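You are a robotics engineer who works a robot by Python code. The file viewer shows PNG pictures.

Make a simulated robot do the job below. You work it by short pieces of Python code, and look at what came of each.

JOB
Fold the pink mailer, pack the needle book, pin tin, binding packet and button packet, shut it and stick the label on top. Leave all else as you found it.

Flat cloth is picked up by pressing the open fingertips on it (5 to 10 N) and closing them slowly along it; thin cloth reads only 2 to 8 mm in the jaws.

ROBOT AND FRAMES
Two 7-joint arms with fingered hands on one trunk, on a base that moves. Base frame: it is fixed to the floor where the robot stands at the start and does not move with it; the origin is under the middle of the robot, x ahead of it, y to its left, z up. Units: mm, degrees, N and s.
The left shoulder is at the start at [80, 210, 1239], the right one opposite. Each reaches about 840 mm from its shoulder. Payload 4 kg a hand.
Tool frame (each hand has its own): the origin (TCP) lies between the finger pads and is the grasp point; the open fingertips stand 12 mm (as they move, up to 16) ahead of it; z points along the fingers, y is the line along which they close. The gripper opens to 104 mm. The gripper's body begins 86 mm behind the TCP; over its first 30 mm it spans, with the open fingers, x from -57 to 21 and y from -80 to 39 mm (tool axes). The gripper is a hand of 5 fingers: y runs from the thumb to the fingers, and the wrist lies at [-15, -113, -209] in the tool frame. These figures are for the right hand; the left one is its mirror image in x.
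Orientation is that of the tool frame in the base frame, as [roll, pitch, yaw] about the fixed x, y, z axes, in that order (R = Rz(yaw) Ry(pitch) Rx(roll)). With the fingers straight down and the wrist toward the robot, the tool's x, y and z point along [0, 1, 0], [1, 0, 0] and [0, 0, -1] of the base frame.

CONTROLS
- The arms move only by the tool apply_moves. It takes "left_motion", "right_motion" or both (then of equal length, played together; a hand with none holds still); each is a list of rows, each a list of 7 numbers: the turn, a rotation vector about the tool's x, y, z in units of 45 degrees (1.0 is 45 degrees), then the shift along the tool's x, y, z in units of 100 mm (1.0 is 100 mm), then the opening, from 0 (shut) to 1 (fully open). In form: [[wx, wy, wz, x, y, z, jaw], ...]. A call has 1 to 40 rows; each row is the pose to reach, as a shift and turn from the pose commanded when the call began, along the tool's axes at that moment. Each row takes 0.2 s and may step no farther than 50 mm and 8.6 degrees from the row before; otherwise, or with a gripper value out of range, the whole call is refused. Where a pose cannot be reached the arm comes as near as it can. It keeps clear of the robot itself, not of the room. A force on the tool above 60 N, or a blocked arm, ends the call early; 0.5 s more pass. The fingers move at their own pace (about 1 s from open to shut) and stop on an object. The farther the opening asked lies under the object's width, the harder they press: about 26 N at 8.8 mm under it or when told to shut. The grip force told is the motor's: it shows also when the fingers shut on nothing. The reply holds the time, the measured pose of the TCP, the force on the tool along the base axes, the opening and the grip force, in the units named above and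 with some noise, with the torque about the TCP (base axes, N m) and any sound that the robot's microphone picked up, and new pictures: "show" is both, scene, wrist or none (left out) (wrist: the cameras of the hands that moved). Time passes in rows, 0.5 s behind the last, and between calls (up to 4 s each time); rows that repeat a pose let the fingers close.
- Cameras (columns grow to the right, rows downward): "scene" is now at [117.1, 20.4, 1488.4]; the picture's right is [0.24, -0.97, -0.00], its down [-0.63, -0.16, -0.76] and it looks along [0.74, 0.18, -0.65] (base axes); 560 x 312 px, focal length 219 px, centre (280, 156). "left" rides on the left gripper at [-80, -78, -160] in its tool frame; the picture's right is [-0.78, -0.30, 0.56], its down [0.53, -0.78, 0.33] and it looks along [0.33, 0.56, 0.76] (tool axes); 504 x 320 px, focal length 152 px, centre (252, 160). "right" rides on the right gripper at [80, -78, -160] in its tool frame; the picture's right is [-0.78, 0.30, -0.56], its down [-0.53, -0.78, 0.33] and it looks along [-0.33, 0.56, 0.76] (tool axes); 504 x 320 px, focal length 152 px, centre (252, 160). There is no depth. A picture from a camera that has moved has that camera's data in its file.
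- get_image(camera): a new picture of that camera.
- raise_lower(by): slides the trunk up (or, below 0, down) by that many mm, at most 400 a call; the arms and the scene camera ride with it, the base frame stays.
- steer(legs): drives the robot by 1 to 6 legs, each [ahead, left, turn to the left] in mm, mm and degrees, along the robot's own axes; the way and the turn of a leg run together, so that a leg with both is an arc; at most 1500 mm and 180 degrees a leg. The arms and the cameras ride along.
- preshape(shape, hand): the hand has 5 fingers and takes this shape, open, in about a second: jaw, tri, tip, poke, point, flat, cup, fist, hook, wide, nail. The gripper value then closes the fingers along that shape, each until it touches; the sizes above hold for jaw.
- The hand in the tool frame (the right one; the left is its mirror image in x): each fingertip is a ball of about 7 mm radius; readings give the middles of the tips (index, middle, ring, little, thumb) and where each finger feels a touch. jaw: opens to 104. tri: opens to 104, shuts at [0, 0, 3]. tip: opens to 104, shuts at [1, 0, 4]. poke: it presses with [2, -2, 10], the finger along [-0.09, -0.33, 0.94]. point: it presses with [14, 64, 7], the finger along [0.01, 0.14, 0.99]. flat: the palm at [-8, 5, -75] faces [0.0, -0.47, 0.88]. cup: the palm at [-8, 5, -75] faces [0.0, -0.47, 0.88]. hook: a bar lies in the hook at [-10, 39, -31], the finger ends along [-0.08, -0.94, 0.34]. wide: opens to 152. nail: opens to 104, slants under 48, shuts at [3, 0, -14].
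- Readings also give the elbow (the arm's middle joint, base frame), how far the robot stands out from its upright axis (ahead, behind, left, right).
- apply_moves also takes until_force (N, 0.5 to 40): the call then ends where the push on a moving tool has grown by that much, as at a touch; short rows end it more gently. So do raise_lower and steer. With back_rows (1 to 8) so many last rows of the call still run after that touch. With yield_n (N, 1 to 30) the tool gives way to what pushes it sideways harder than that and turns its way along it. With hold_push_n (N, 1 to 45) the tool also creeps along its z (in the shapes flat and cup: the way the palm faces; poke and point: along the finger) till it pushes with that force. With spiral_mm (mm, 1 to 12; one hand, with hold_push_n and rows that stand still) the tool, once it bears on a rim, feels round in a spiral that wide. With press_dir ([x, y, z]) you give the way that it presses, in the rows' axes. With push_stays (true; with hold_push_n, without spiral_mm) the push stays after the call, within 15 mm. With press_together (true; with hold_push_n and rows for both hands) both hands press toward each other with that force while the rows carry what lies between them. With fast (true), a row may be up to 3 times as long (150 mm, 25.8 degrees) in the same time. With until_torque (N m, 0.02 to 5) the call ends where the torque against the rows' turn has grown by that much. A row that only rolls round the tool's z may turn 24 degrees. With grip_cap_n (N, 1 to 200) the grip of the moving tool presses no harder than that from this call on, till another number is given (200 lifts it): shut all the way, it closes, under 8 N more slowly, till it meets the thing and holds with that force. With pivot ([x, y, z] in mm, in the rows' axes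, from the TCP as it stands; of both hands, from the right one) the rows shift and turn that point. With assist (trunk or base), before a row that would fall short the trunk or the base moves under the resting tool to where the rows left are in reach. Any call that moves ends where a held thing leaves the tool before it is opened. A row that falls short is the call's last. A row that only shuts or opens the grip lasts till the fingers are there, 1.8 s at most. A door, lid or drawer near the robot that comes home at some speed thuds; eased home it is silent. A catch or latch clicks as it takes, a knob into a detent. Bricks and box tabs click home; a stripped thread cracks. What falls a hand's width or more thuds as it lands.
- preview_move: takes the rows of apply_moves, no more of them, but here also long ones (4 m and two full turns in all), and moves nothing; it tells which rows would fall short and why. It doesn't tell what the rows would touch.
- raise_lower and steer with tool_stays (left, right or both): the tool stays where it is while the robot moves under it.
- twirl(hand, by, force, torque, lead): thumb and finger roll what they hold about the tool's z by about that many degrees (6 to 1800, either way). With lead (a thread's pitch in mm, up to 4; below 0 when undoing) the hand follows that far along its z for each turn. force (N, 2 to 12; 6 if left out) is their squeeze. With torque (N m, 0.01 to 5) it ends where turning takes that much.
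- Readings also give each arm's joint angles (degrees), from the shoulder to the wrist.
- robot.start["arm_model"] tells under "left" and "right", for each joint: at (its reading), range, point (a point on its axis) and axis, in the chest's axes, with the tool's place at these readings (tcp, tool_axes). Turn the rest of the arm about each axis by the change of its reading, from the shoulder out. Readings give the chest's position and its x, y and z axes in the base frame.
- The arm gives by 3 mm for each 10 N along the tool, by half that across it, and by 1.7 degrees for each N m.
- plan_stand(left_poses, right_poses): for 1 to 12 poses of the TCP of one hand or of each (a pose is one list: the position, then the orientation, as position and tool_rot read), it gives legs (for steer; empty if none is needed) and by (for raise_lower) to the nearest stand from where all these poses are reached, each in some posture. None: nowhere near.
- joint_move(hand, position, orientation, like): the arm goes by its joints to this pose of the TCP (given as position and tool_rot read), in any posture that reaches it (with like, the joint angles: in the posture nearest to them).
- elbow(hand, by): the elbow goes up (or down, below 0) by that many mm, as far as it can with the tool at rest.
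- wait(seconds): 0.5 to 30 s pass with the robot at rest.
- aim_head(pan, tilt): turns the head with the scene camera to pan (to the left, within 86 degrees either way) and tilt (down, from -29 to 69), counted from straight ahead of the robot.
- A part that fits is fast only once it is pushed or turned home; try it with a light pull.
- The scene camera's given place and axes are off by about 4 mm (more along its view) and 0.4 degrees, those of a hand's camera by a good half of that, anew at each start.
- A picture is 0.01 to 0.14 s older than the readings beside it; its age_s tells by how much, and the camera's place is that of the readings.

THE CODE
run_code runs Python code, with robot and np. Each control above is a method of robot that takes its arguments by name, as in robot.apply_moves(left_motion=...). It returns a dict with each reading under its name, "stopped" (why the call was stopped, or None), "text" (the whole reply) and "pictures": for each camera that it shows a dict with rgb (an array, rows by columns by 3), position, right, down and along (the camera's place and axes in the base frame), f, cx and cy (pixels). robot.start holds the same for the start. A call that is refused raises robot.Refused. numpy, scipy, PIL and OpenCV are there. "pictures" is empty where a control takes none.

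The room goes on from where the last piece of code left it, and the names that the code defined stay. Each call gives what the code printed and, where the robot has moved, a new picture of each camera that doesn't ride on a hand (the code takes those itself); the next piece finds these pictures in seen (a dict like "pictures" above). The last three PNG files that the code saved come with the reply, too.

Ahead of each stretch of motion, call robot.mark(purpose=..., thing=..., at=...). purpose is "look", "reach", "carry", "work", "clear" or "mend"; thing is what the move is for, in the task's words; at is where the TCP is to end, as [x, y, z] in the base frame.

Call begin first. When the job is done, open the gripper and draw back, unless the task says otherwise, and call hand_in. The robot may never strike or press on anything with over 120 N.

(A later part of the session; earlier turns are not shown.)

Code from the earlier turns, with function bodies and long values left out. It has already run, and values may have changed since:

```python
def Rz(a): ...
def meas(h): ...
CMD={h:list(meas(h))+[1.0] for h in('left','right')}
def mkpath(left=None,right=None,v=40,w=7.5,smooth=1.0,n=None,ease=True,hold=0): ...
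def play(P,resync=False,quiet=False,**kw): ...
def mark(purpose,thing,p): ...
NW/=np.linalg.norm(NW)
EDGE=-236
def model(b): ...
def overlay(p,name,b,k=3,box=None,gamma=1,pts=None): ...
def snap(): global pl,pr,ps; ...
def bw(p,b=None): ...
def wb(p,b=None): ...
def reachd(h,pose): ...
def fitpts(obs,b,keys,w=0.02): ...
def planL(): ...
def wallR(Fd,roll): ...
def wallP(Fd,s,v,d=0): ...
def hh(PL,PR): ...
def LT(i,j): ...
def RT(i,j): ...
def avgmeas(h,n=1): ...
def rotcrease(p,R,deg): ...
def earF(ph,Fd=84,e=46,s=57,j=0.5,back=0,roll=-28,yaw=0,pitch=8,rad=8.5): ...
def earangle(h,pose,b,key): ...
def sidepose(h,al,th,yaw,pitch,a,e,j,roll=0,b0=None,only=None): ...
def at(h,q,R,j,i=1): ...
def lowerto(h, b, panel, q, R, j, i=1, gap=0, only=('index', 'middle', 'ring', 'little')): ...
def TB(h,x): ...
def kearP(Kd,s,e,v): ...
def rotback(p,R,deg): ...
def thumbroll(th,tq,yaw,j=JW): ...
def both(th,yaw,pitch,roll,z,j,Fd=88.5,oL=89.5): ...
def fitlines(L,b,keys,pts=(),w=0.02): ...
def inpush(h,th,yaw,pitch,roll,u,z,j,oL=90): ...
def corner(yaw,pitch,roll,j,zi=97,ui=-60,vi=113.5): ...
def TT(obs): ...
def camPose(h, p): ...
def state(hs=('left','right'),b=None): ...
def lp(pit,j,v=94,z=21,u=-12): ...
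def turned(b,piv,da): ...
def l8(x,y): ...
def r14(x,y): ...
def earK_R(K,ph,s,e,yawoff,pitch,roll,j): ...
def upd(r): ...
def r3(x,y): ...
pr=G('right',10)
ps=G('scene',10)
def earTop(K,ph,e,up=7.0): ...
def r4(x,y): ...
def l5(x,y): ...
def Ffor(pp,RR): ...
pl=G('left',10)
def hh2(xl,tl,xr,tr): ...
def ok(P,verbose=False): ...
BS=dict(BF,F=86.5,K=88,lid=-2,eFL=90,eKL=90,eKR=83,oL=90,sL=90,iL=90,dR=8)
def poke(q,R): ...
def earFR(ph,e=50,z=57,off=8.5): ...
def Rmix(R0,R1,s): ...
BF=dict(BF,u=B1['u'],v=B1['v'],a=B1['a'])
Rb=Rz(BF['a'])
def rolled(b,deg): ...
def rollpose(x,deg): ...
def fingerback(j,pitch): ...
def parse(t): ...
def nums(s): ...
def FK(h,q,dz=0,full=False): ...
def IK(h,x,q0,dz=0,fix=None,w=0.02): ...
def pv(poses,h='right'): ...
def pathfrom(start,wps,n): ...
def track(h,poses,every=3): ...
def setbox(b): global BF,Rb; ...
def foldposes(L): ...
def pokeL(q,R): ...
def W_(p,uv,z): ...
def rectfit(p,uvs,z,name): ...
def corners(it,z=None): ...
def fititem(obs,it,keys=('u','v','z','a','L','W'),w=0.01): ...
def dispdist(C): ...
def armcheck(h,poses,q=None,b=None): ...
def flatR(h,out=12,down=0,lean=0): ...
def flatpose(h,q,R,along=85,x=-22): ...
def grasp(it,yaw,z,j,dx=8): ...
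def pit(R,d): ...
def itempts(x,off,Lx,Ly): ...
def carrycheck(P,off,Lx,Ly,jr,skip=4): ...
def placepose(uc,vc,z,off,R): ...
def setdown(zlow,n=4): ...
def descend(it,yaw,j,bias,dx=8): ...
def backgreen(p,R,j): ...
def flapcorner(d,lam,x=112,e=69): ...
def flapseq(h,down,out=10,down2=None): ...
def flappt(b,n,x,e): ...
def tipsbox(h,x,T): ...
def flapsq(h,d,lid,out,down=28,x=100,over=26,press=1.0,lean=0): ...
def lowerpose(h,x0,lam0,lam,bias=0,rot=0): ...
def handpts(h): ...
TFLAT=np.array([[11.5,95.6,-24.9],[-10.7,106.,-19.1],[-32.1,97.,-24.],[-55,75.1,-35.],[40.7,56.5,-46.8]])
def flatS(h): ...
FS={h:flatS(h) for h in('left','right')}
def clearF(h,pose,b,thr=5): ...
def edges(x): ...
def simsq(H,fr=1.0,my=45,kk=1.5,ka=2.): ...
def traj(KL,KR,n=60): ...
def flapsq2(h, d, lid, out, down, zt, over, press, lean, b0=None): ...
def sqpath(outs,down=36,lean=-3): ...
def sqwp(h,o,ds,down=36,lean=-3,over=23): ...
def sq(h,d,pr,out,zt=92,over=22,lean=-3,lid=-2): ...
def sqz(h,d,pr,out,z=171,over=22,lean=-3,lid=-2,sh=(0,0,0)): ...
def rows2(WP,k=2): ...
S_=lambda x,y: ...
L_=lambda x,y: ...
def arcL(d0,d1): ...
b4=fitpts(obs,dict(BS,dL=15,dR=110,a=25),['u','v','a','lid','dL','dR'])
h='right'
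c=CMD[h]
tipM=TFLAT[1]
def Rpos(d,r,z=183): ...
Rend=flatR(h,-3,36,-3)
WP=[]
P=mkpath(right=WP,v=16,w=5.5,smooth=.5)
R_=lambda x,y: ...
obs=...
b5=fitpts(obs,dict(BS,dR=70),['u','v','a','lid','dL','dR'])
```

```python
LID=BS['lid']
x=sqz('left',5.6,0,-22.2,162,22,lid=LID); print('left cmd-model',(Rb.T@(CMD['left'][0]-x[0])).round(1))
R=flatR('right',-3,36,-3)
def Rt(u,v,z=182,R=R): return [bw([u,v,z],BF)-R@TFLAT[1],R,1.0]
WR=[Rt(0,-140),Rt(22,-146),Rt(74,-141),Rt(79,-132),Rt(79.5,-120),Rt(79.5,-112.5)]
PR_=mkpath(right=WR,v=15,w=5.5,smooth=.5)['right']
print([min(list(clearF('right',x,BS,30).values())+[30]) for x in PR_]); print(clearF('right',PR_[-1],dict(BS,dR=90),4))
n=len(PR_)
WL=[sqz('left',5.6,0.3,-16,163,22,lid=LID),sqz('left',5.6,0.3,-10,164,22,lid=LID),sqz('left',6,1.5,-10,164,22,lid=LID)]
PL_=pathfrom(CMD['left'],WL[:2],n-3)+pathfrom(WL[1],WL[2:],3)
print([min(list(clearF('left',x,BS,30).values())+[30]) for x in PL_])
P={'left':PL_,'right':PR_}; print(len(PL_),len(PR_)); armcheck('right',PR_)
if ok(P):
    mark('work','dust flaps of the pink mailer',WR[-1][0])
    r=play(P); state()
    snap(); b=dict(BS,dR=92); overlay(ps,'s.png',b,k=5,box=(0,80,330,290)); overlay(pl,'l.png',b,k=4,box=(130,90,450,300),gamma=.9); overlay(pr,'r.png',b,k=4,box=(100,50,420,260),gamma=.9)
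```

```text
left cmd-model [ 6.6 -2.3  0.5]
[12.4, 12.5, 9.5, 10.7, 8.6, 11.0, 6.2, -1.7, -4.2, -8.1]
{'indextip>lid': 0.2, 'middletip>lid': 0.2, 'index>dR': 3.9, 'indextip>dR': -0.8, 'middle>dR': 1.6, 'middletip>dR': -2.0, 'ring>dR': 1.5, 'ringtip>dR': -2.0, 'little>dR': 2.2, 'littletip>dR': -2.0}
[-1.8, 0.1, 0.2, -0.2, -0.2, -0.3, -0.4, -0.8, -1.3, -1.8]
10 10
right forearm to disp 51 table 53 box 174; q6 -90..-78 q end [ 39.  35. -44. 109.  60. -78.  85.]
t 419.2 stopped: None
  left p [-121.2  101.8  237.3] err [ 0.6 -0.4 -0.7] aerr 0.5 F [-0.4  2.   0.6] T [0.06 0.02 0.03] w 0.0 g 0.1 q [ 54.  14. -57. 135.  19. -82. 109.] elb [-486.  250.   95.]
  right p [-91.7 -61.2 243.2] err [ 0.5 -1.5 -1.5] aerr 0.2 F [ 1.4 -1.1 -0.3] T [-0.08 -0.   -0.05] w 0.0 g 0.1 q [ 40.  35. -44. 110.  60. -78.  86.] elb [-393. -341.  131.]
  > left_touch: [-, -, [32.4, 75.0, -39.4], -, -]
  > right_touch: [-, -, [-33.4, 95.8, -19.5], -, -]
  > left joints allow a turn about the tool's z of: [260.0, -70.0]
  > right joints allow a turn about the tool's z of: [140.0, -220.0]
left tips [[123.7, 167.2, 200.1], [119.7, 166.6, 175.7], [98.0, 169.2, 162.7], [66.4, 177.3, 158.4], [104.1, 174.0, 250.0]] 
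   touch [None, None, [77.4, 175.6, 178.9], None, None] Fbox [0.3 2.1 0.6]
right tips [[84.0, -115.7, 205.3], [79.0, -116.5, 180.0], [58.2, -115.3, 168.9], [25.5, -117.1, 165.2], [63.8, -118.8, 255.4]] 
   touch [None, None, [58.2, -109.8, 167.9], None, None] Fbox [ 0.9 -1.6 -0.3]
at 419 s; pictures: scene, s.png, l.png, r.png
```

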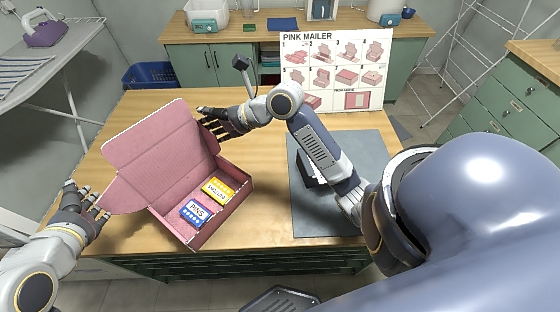

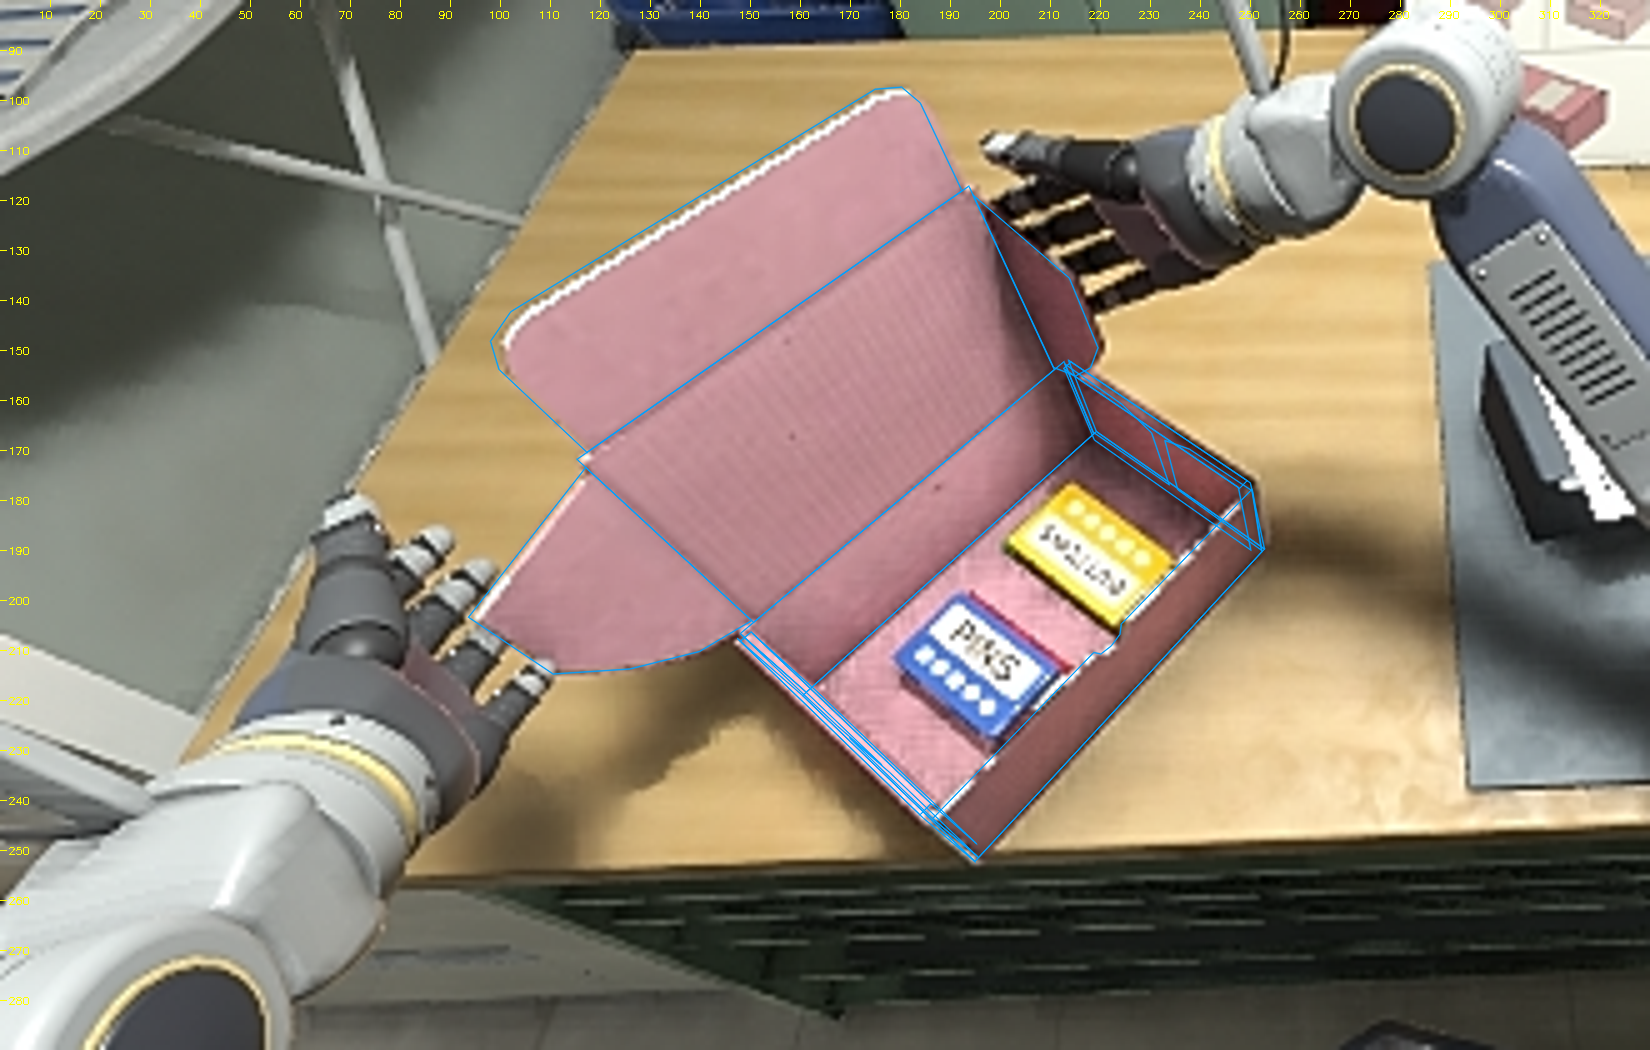

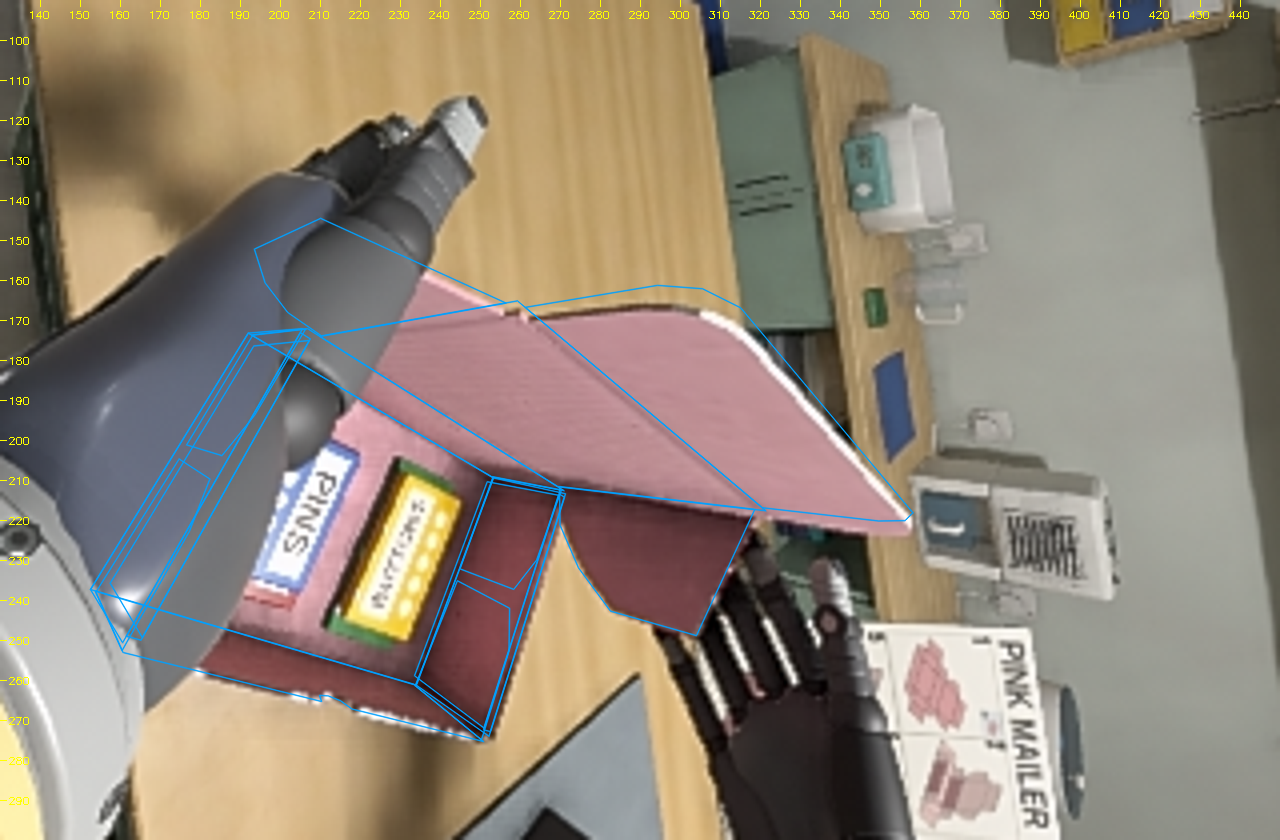

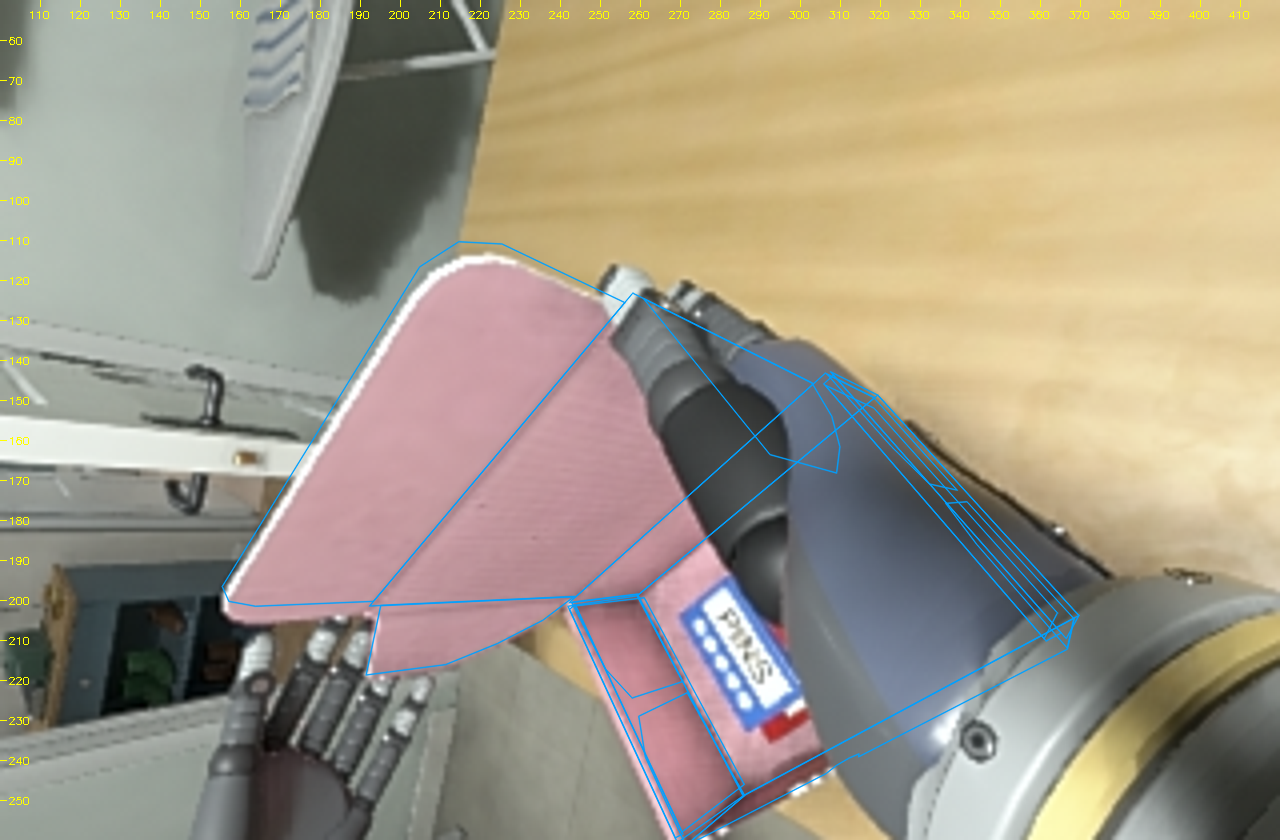

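```python
WP={'left':[sqz('left',d,pr,-10,z,22,lid=LID) for d,pr,z in((9,4,163.5),(14,5.5,163),(22,5.5,163),(31,4.5,163))],
    'right':[Rt(79.5,v) for v in(-109.5,-108,-108,-108.5)]}
P=rows2(WP)
if ok(P):
    mark('work','left dust flap of the pink mailer',WP['left'][-1][0])
    r=play(P); state()
    snap(); b=dict(BS,dR=95,dL=31); overlay(ps,'s.png',b,k=5,box=(0,80,330,290)); overlay(pl,'l.png',b,k=4,box=(130,90,450,300),gamma=.9); overlay(pr,'r.png',b,k=4,box=(100,80,420,290),gamma=.9)
```

```text
t 421.3 stopped: None
  left p [-144.3   82.4  236.6] err [-0.3  2.3 -0.4] aerr 1.2 F [-2.4  5.4  0.4] T [0.36 0.25 0.19] w 0.0 g 0.0 q [ 51.   8. -60. 139.  10. -84. 109.] elb [-502.  226.   88.]
  right p [-91.8 -59.1 243.2] err [ 1.8 -3.1 -1.5] aerr 1.2 F [ 2.1 -6.6 -0.7] T [-0.27 -0.07 -0.39] w 0.0 g 0.1 q [ 39.  35. -45. 110.  58. -78.  87.] elb [-390. -340.  132.]
  > left_touch: [-, -, [33.2, 72.2, -42.9], [52.6, 83.3, -36.9], -]
  > right_touch: [[10.4, 92.6, -19.7], [-10.0, 105.1, -14.7], [-31.7, 94.4, -18.2], -, -]
  > left joints allow a turn about the tool's z of: [30.0, -60.0]
  > right joints allow a turn about the tool's z of: [140.0, -220.0]
left tips [[94.5, 158.7, 199.9], [90.4, 158.4, 175.6], [69.4, 160.2, 163.9], [36.8, 166.2, 159.2], [74.9, 164.7, 249.9]] 
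   touch [None, None, [44.5, 169.3, 180.7], [43.3, 168.7, 157.6], None] Fbox [-0.3  5.9  0.4]
right tips [[83.2, -115.6, 205.5], [79.2, -114.7, 180.4], [58.4, -113.2, 169.8], [23.8, -113.7, 166.5], [63.5, -117.4, 255.7]] 
   touch [[81.4, -108.7, 205.2], [80.1, -109.4, 180.8], [58.3, -107.2, 169.9], None, None] Fbox [-0.5 -6.9 -0.7]
at 421 s; pictures: scene, s.png, l.png, r.png
```

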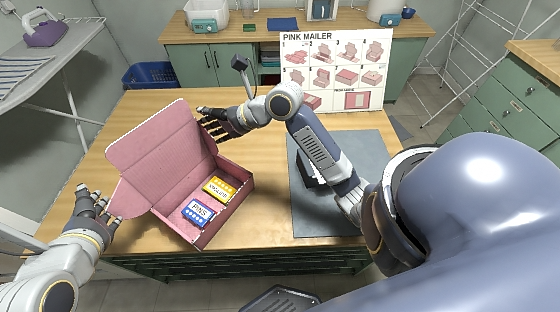

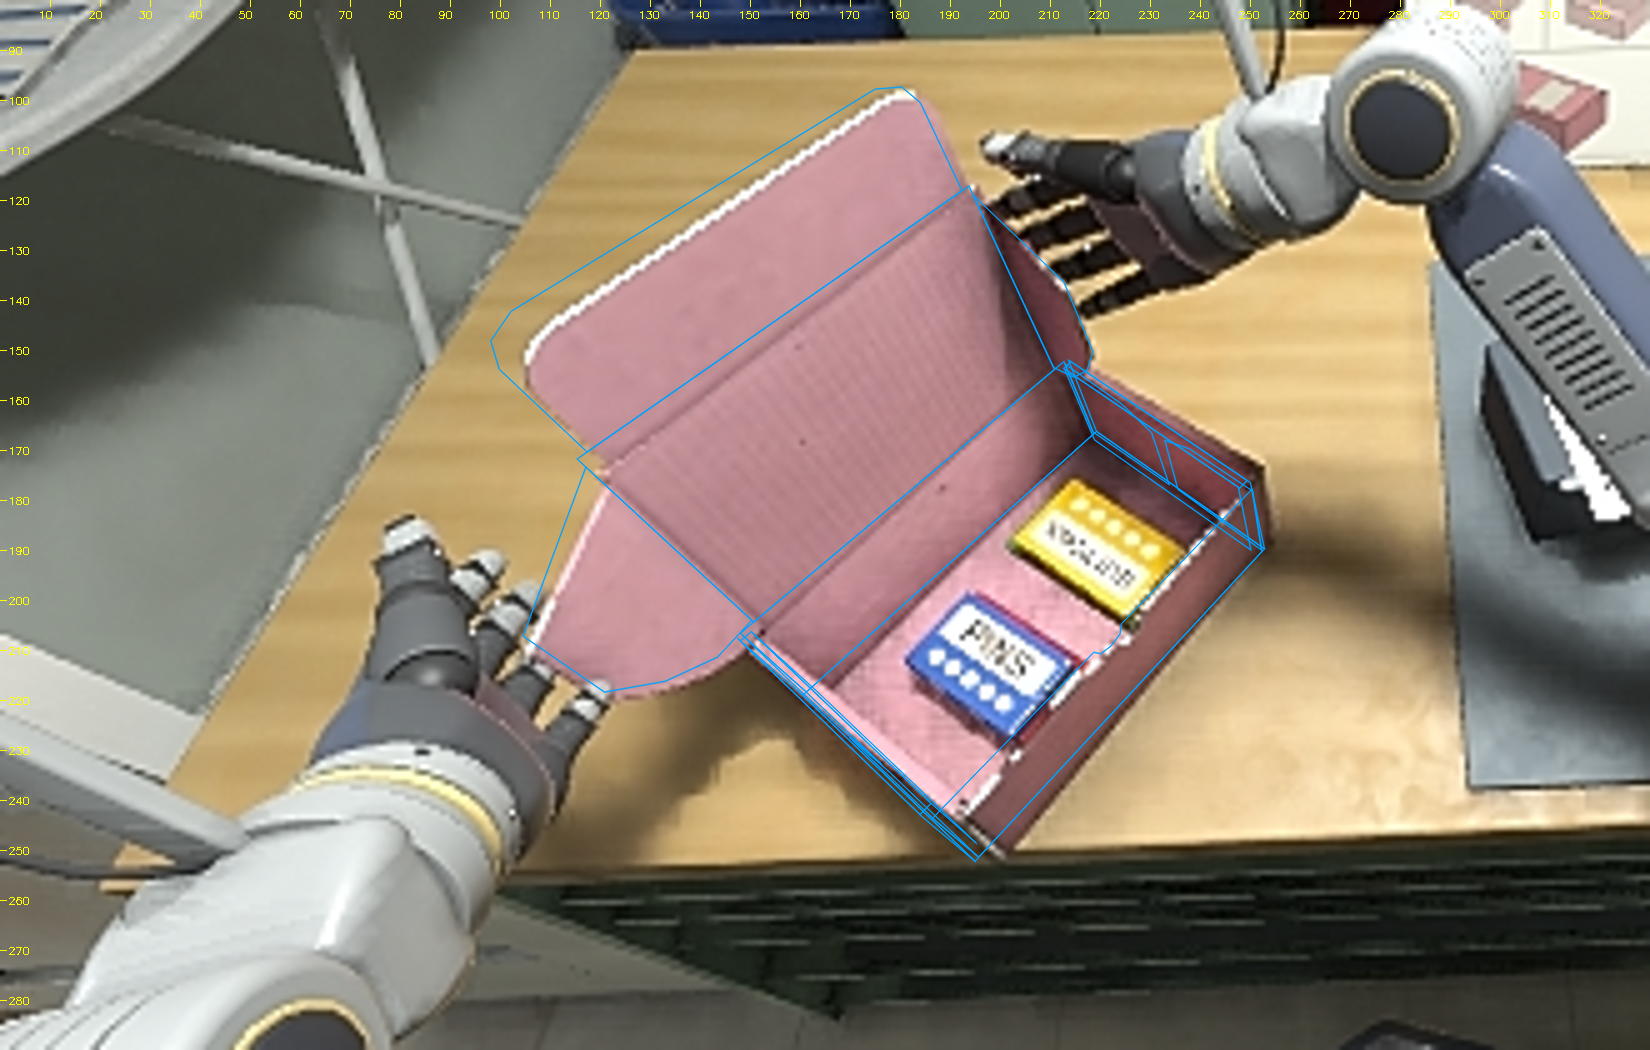

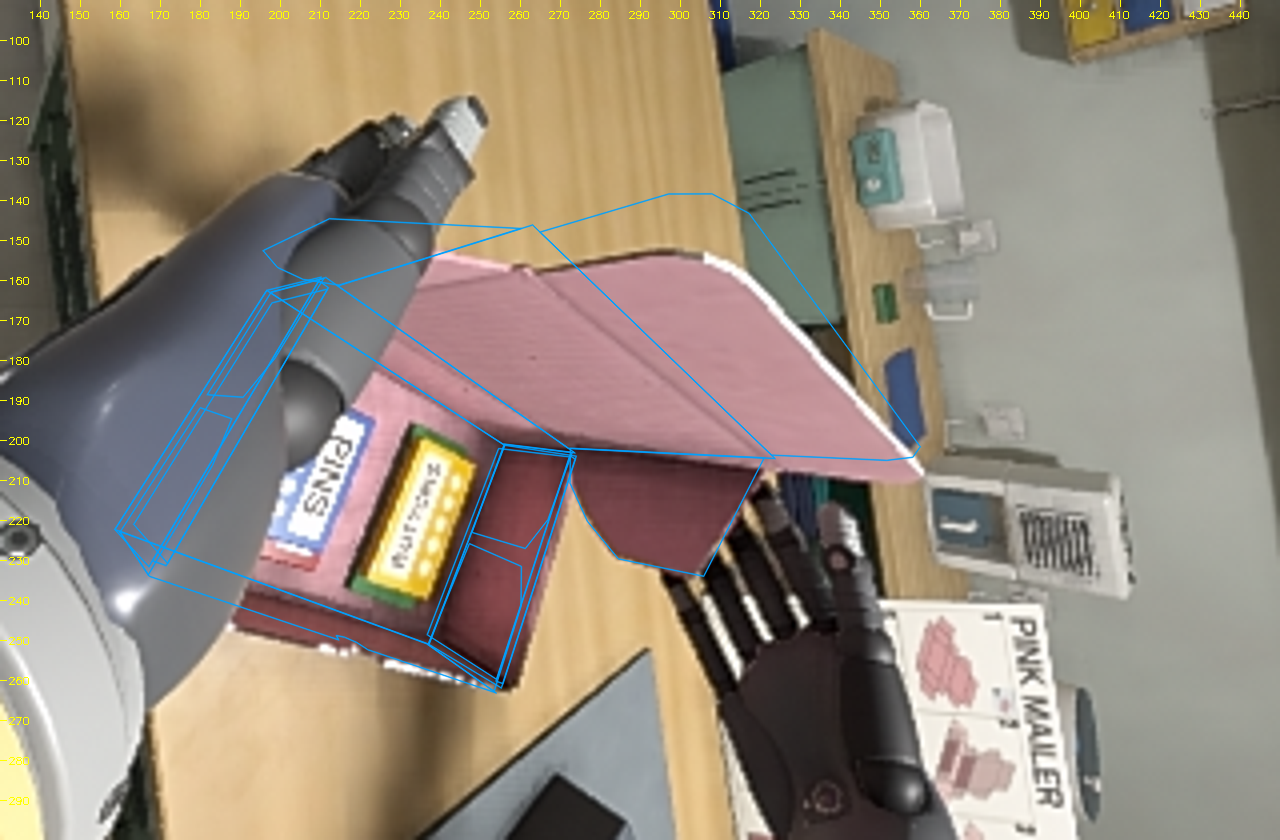

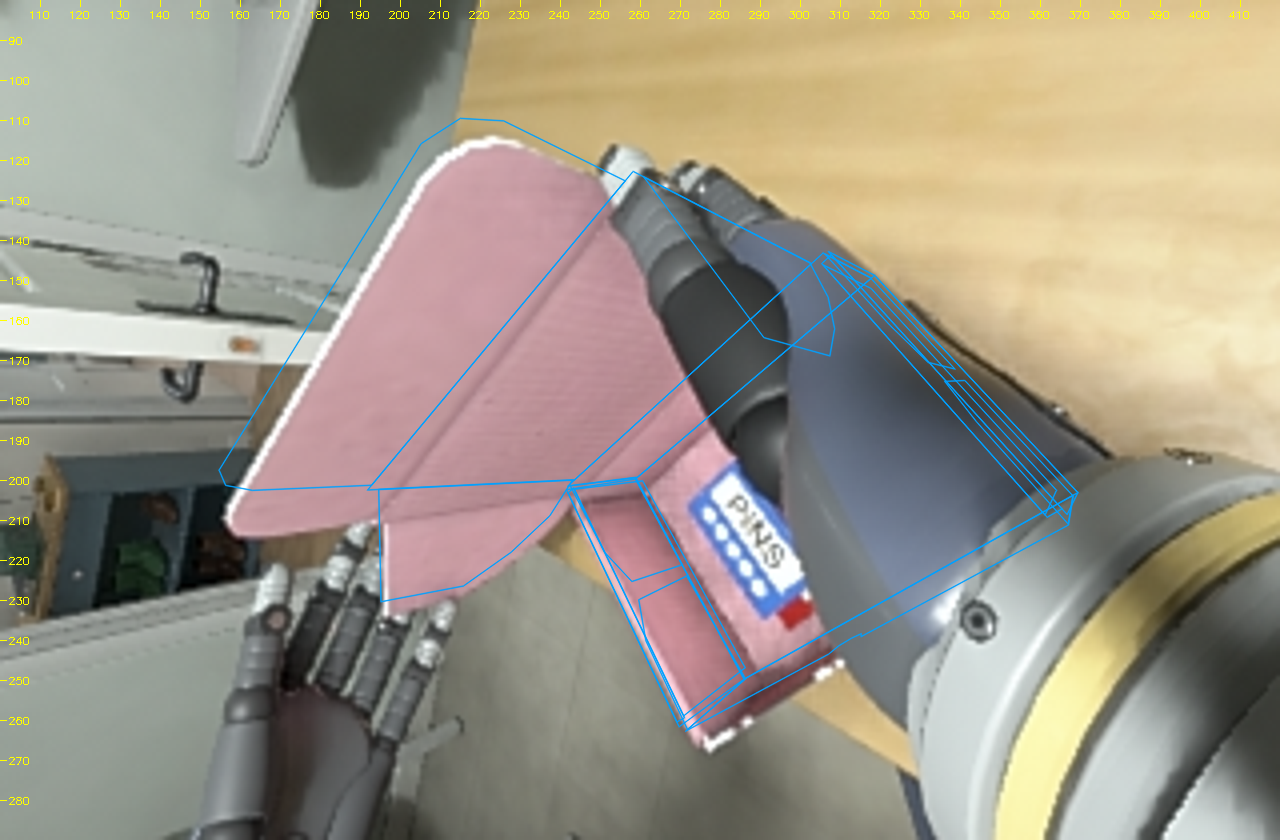

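```python
R_=lambda x,y:(100+x/4,80+y/4)
obs=[(ps,'lid',2,S_(602,473)),(ps,'lid',1,S_(972,187)),(ps,'lid',3,S_(760,630)),(ps,'dL',2,S_(526,650)),(ps,'front',2,S_(962,820)),(ps,'bottom',3,S_(1005,856)),(ps,'dR',2,S_(1063,285)),(ps,'front',8,S_(1264,468)),(ps,'bottom',0,S_(1273,532)),
(pl,'lid',2,L_(525,268)),(pl,'lid',1,L_(770,470)),(pl,'lid',0,L_(575,450)),(pl,'front',8,L_(516,689)),(pl,'dR',2,L_(700,576)),
(pr,'lid',2,R_(378,520)),(pr,'dL',2,R_(386,614)),(pr,'front',2,R_(706,750)),(pr,'lid',3,R_(572,497))]
b6=fitpts(obs,dict(BS,dR=95,dL=20),['u','v','a','lid','dL','dR'])
BS.update(lid=b6['lid'],dL=b6['dL'],dR=b6['dR']); setbox(b6); state()
for n in 'LR': print(wb(flappt(BS,n,101,0)[0],BF).round(1),wb(flappt(BS,n,101,69)[0],BF).round(1))
overlay(ps,'s.png',BS,k=5,box=(0,80,330,290)); overlay(pl,'l.png',BS,k=4,box=(130,90,450,300),gamma=.9)
```

```text
{'u': -126.7, 'v': -27.2, 'a': 25.2, 'lid': -0.7, 'dL': 18.6, 'dR': 100.9} res [-0.1  0.5  0.6 -0.1  1.8  0.1  0.   0.3  1.1 -1.7  0.2 -0.1  0.6  0.7 -0.7  0.9 -0.2  0.2 -1.2 -1.   1.3 -1.1 -1.2 -1.1 -1.6  0.5 -0.9  0.6 -0.2 -0.5 -0.5
  0.1  1.1 -1.3  2.7 -1.2]
left tips [[109.0, 158.9, 199.9], [104.8, 158.8, 175.6], [84.0, 162.0, 163.9], [51.9, 170.0, 159.2], [89.8, 166.2, 249.9]] 
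   touch [None, None, [59.8, 172.7, 180.7], [58.5, 172.2, 157.6], None] Fbox [0.1 5.9 0.4]
right tips [[80.4, -114.1, 205.5], [76.5, -113.0, 180.4], [55.8, -110.2, 169.8], [21.2, -108.5, 166.5], [60.6, -114.6, 255.7]] 
   touch [[79.1, -107.1, 205.2], [77.7, -107.7, 180.8], [56.1, -104.1, 169.9], None, None] Fbox [-0.9 -6.8 -0.7]
[ 80.9 106.5 179.4] [ 58.9 171.9 180.1]
[  80.9 -106.5  179.4] [ 13.2 -93.4 181.5]
at 421 s; pictures: s.png, l.png
```

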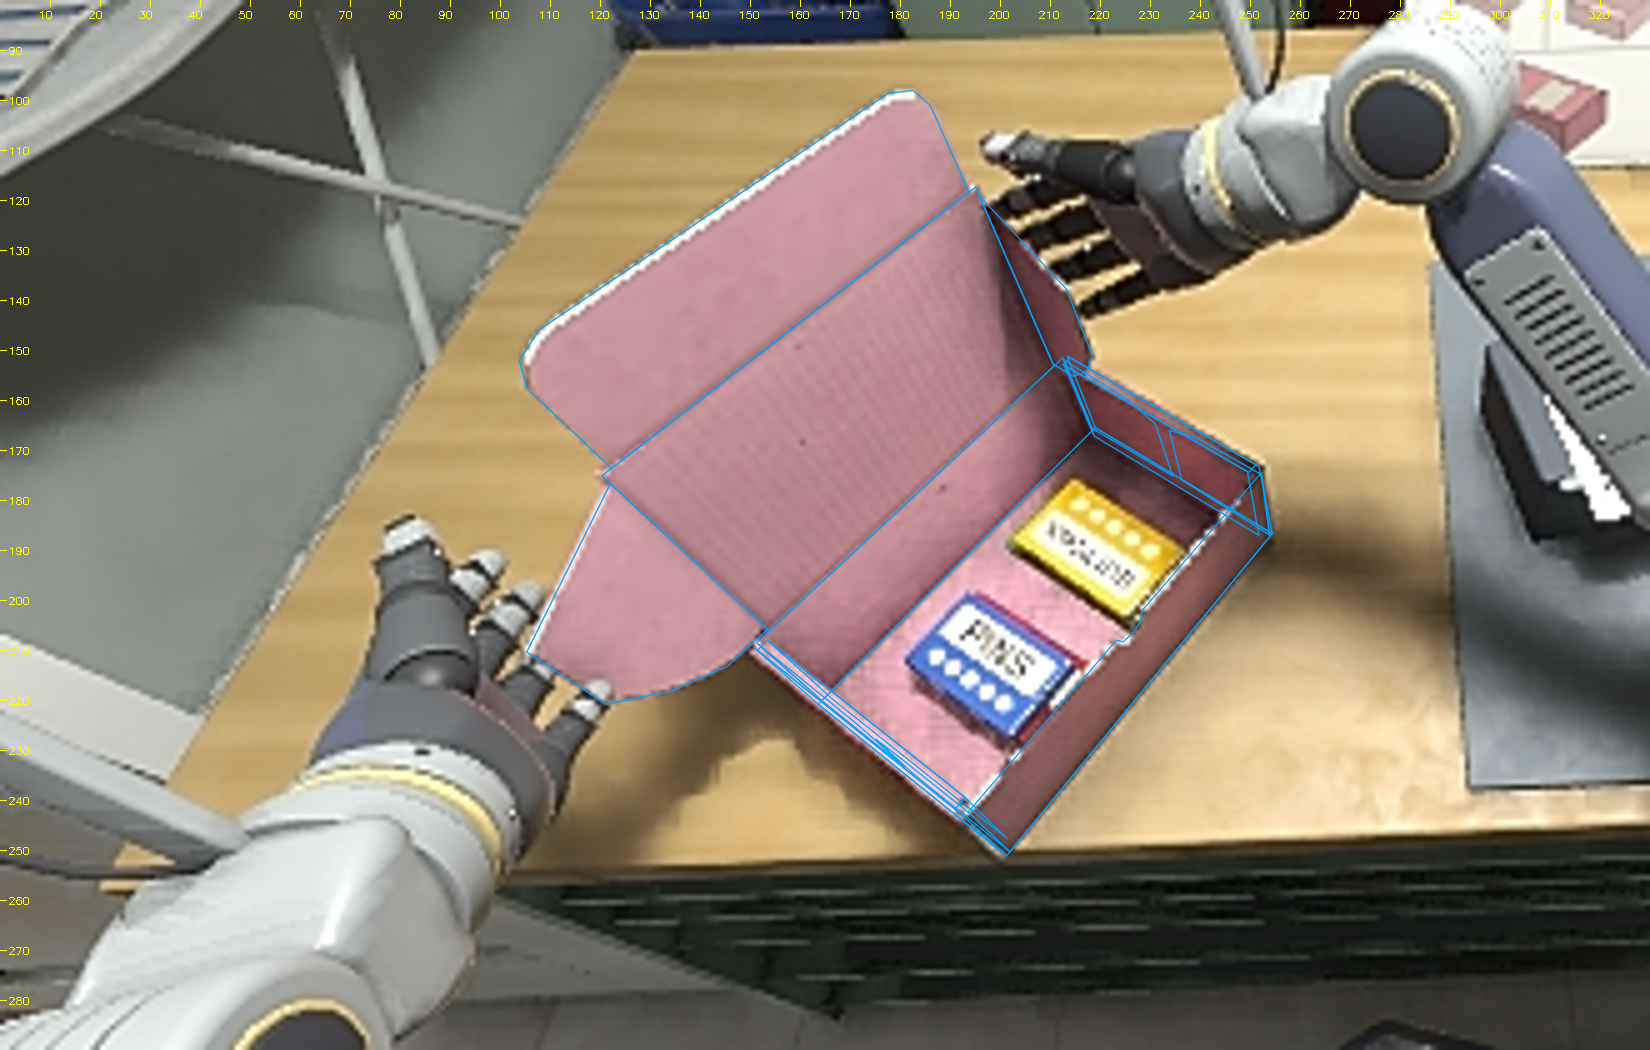

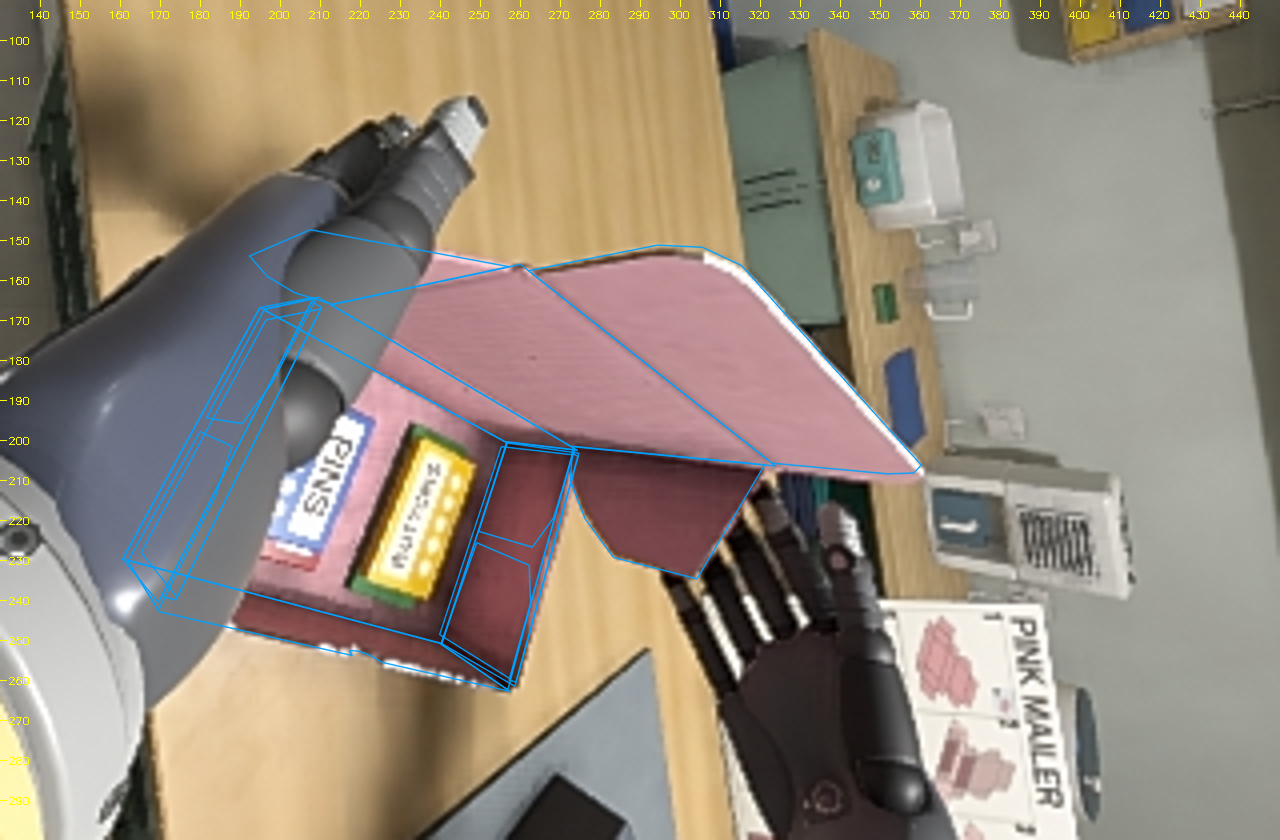

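```python
BS0=dict(BS); BF0=dict(BF); PIV=bw([81,-106.5,0],BF0)
def rotpose(x,phi,piv=None,sh=(0,0,0)):
    piv=PIV if piv is None else piv
    return [piv+Rz(phi)@(x[0]-piv)+np.array(sh,float),Rz(phi)@x[1],x[2]]
def rotbox(b,phi,piv=None,sh=(0,0,0)):
    piv=PIV if piv is None else piv
    c=piv+Rz(phi)@(np.array([b['u'],b['v'],0])-piv)+np.array(sh,float); return dict(b,u=c[0],v=c[1],a=b['a']+phi)
LID=-1
x=sqz('left',18.6,0,-13.6,163,24,lid=LID); print('left cmd-model',(Rb.T@(CMD['left'][0]-x[0])).round(1))
cR=[np.array(CMD['right'][0]),CMD['right'][1],1.0]
def Rb_(dv,rot):
    t=cR[0]+cR[1]@TFLAT[1]; R=Rz(rot)@cR[1]; return [t+Rb@np.array([0,dv,0])-R@TFLAT[1],R,1.0]
sched=[(26,0,-13,7,0.5,0),(35,-1.5,-10,5.5,0,0),(46,-4,-6,4,-1,1),(60,-9,0,2.5,-2,3)]
WP={'left':[rotpose(sqz('left',d,pr,o,163.5,24,lid=LID),ph) for d,ph,o,pr,dv,ro in sched],
    'right':[rotpose(Rb_(dv,ro),ph) for d,ph,o,pr,dv,ro in sched]}
print([round(reachd('left',x)) for x in WP['left']])
P=rows2(WP); track('left',P['left'],2)
if ok(P):
    mark('work','left dust flap of the pink mailer',WP['left'][-1][0])
    r=play(P); b=rotbox(dict(BS0,dR=93,dL=60,lid=-3),-9); state(b=dict(BF,u=b['u'],v=b['v'],a=b['a']))
    snap(); overlay(ps,'s.png',b,k=5,box=(0,80,330,290)); overlay(pl,'l.png',b,k=4,box=(130,90,450,300),gamma=.9); overlay(pr,'r.png',b,k=4,box=(100,80,420,290),gamma=.9)
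```

```text
left cmd-model [ 1.6 -6.3  0. ]
[171, 172, 177, 191]
   0 [ 50.   7. -61. 139.   9. -83. 110.] 0.0 elb [-504.  226.   88.]
   2 [ 48.   7. -63. 139.   5. -83. 113.] 0.0 elb [-506.  223.   88.]
   4 [ 46.   8. -64. 139.   2. -83. 117.] 0.0 elb [-499.  229.   89.]
   6 [ 43.  12. -63. 137.   0. -84. 122.] 0.0 elb [-482.  242.   92.]
   7 [ 41.  14. -63. 135.   0. -84. 124.] 0.0 elb [-472.  249.   94.]
t 423.4 stopped: None
  left p [-129.3   61.1  236.4] err [ 0.7 -0.1 -1.1] aerr 0.7 F [-1.   2.   0.5] T [0.11 0.1  0.05] w 0.0 g 0.1 q [ 43.  15. -65. 136.  -1. -85. 126.] elb [-469.  253.   93.]
  right p [-88.2 -50.  243.9] err [ 1.  -1.  -0.8] aerr 0.3 F [ 0.1 -2.8  0.3] T [-0.14 -0.1  -0.11] w 96.1 g 0.0 q [ 38.  32. -46. 114.  50. -76.  94.] elb [-395. -326.  126.]
  > left_touch: [-, -, [33.5, 71.5, -40.8], [52.6, 82.7, -35.4], -]
  > right_touch: [-, [-10.2, 103.4, -13.2], -, -, -]
  > left joints allow a turn about the tool's z of: [10.0, -60.0]
  > right joints allow a turn about the tool's z of: [100.0, -230.0]
left tips [[70.6, 140.1, 199.2], [66.6, 138.9, 174.9], [45.9, 137.5, 161.7], [12.5, 135.8, 160.4], [50.3, 143.2, 249.2]] 
   touch [None, None, [19.8, 139.8, 179.5], [18.7, 139.5, 156.8], None] Fbox [-0.4  2.2  0.5]
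right tips [[81.9, -112.6, 206.0], [76.9, -110.2, 182.2], [56.9, -111.0, 169.4], [23.7, -111.3, 165.2], [61.9, -114.9, 256.1]] 
   touch [None, [78.1, -104.1, 181.7], None, None, None] Fbox [-0.7 -2.7  0.3]
at 423 s; pictures: scene, s.png, l.png, r.png
```

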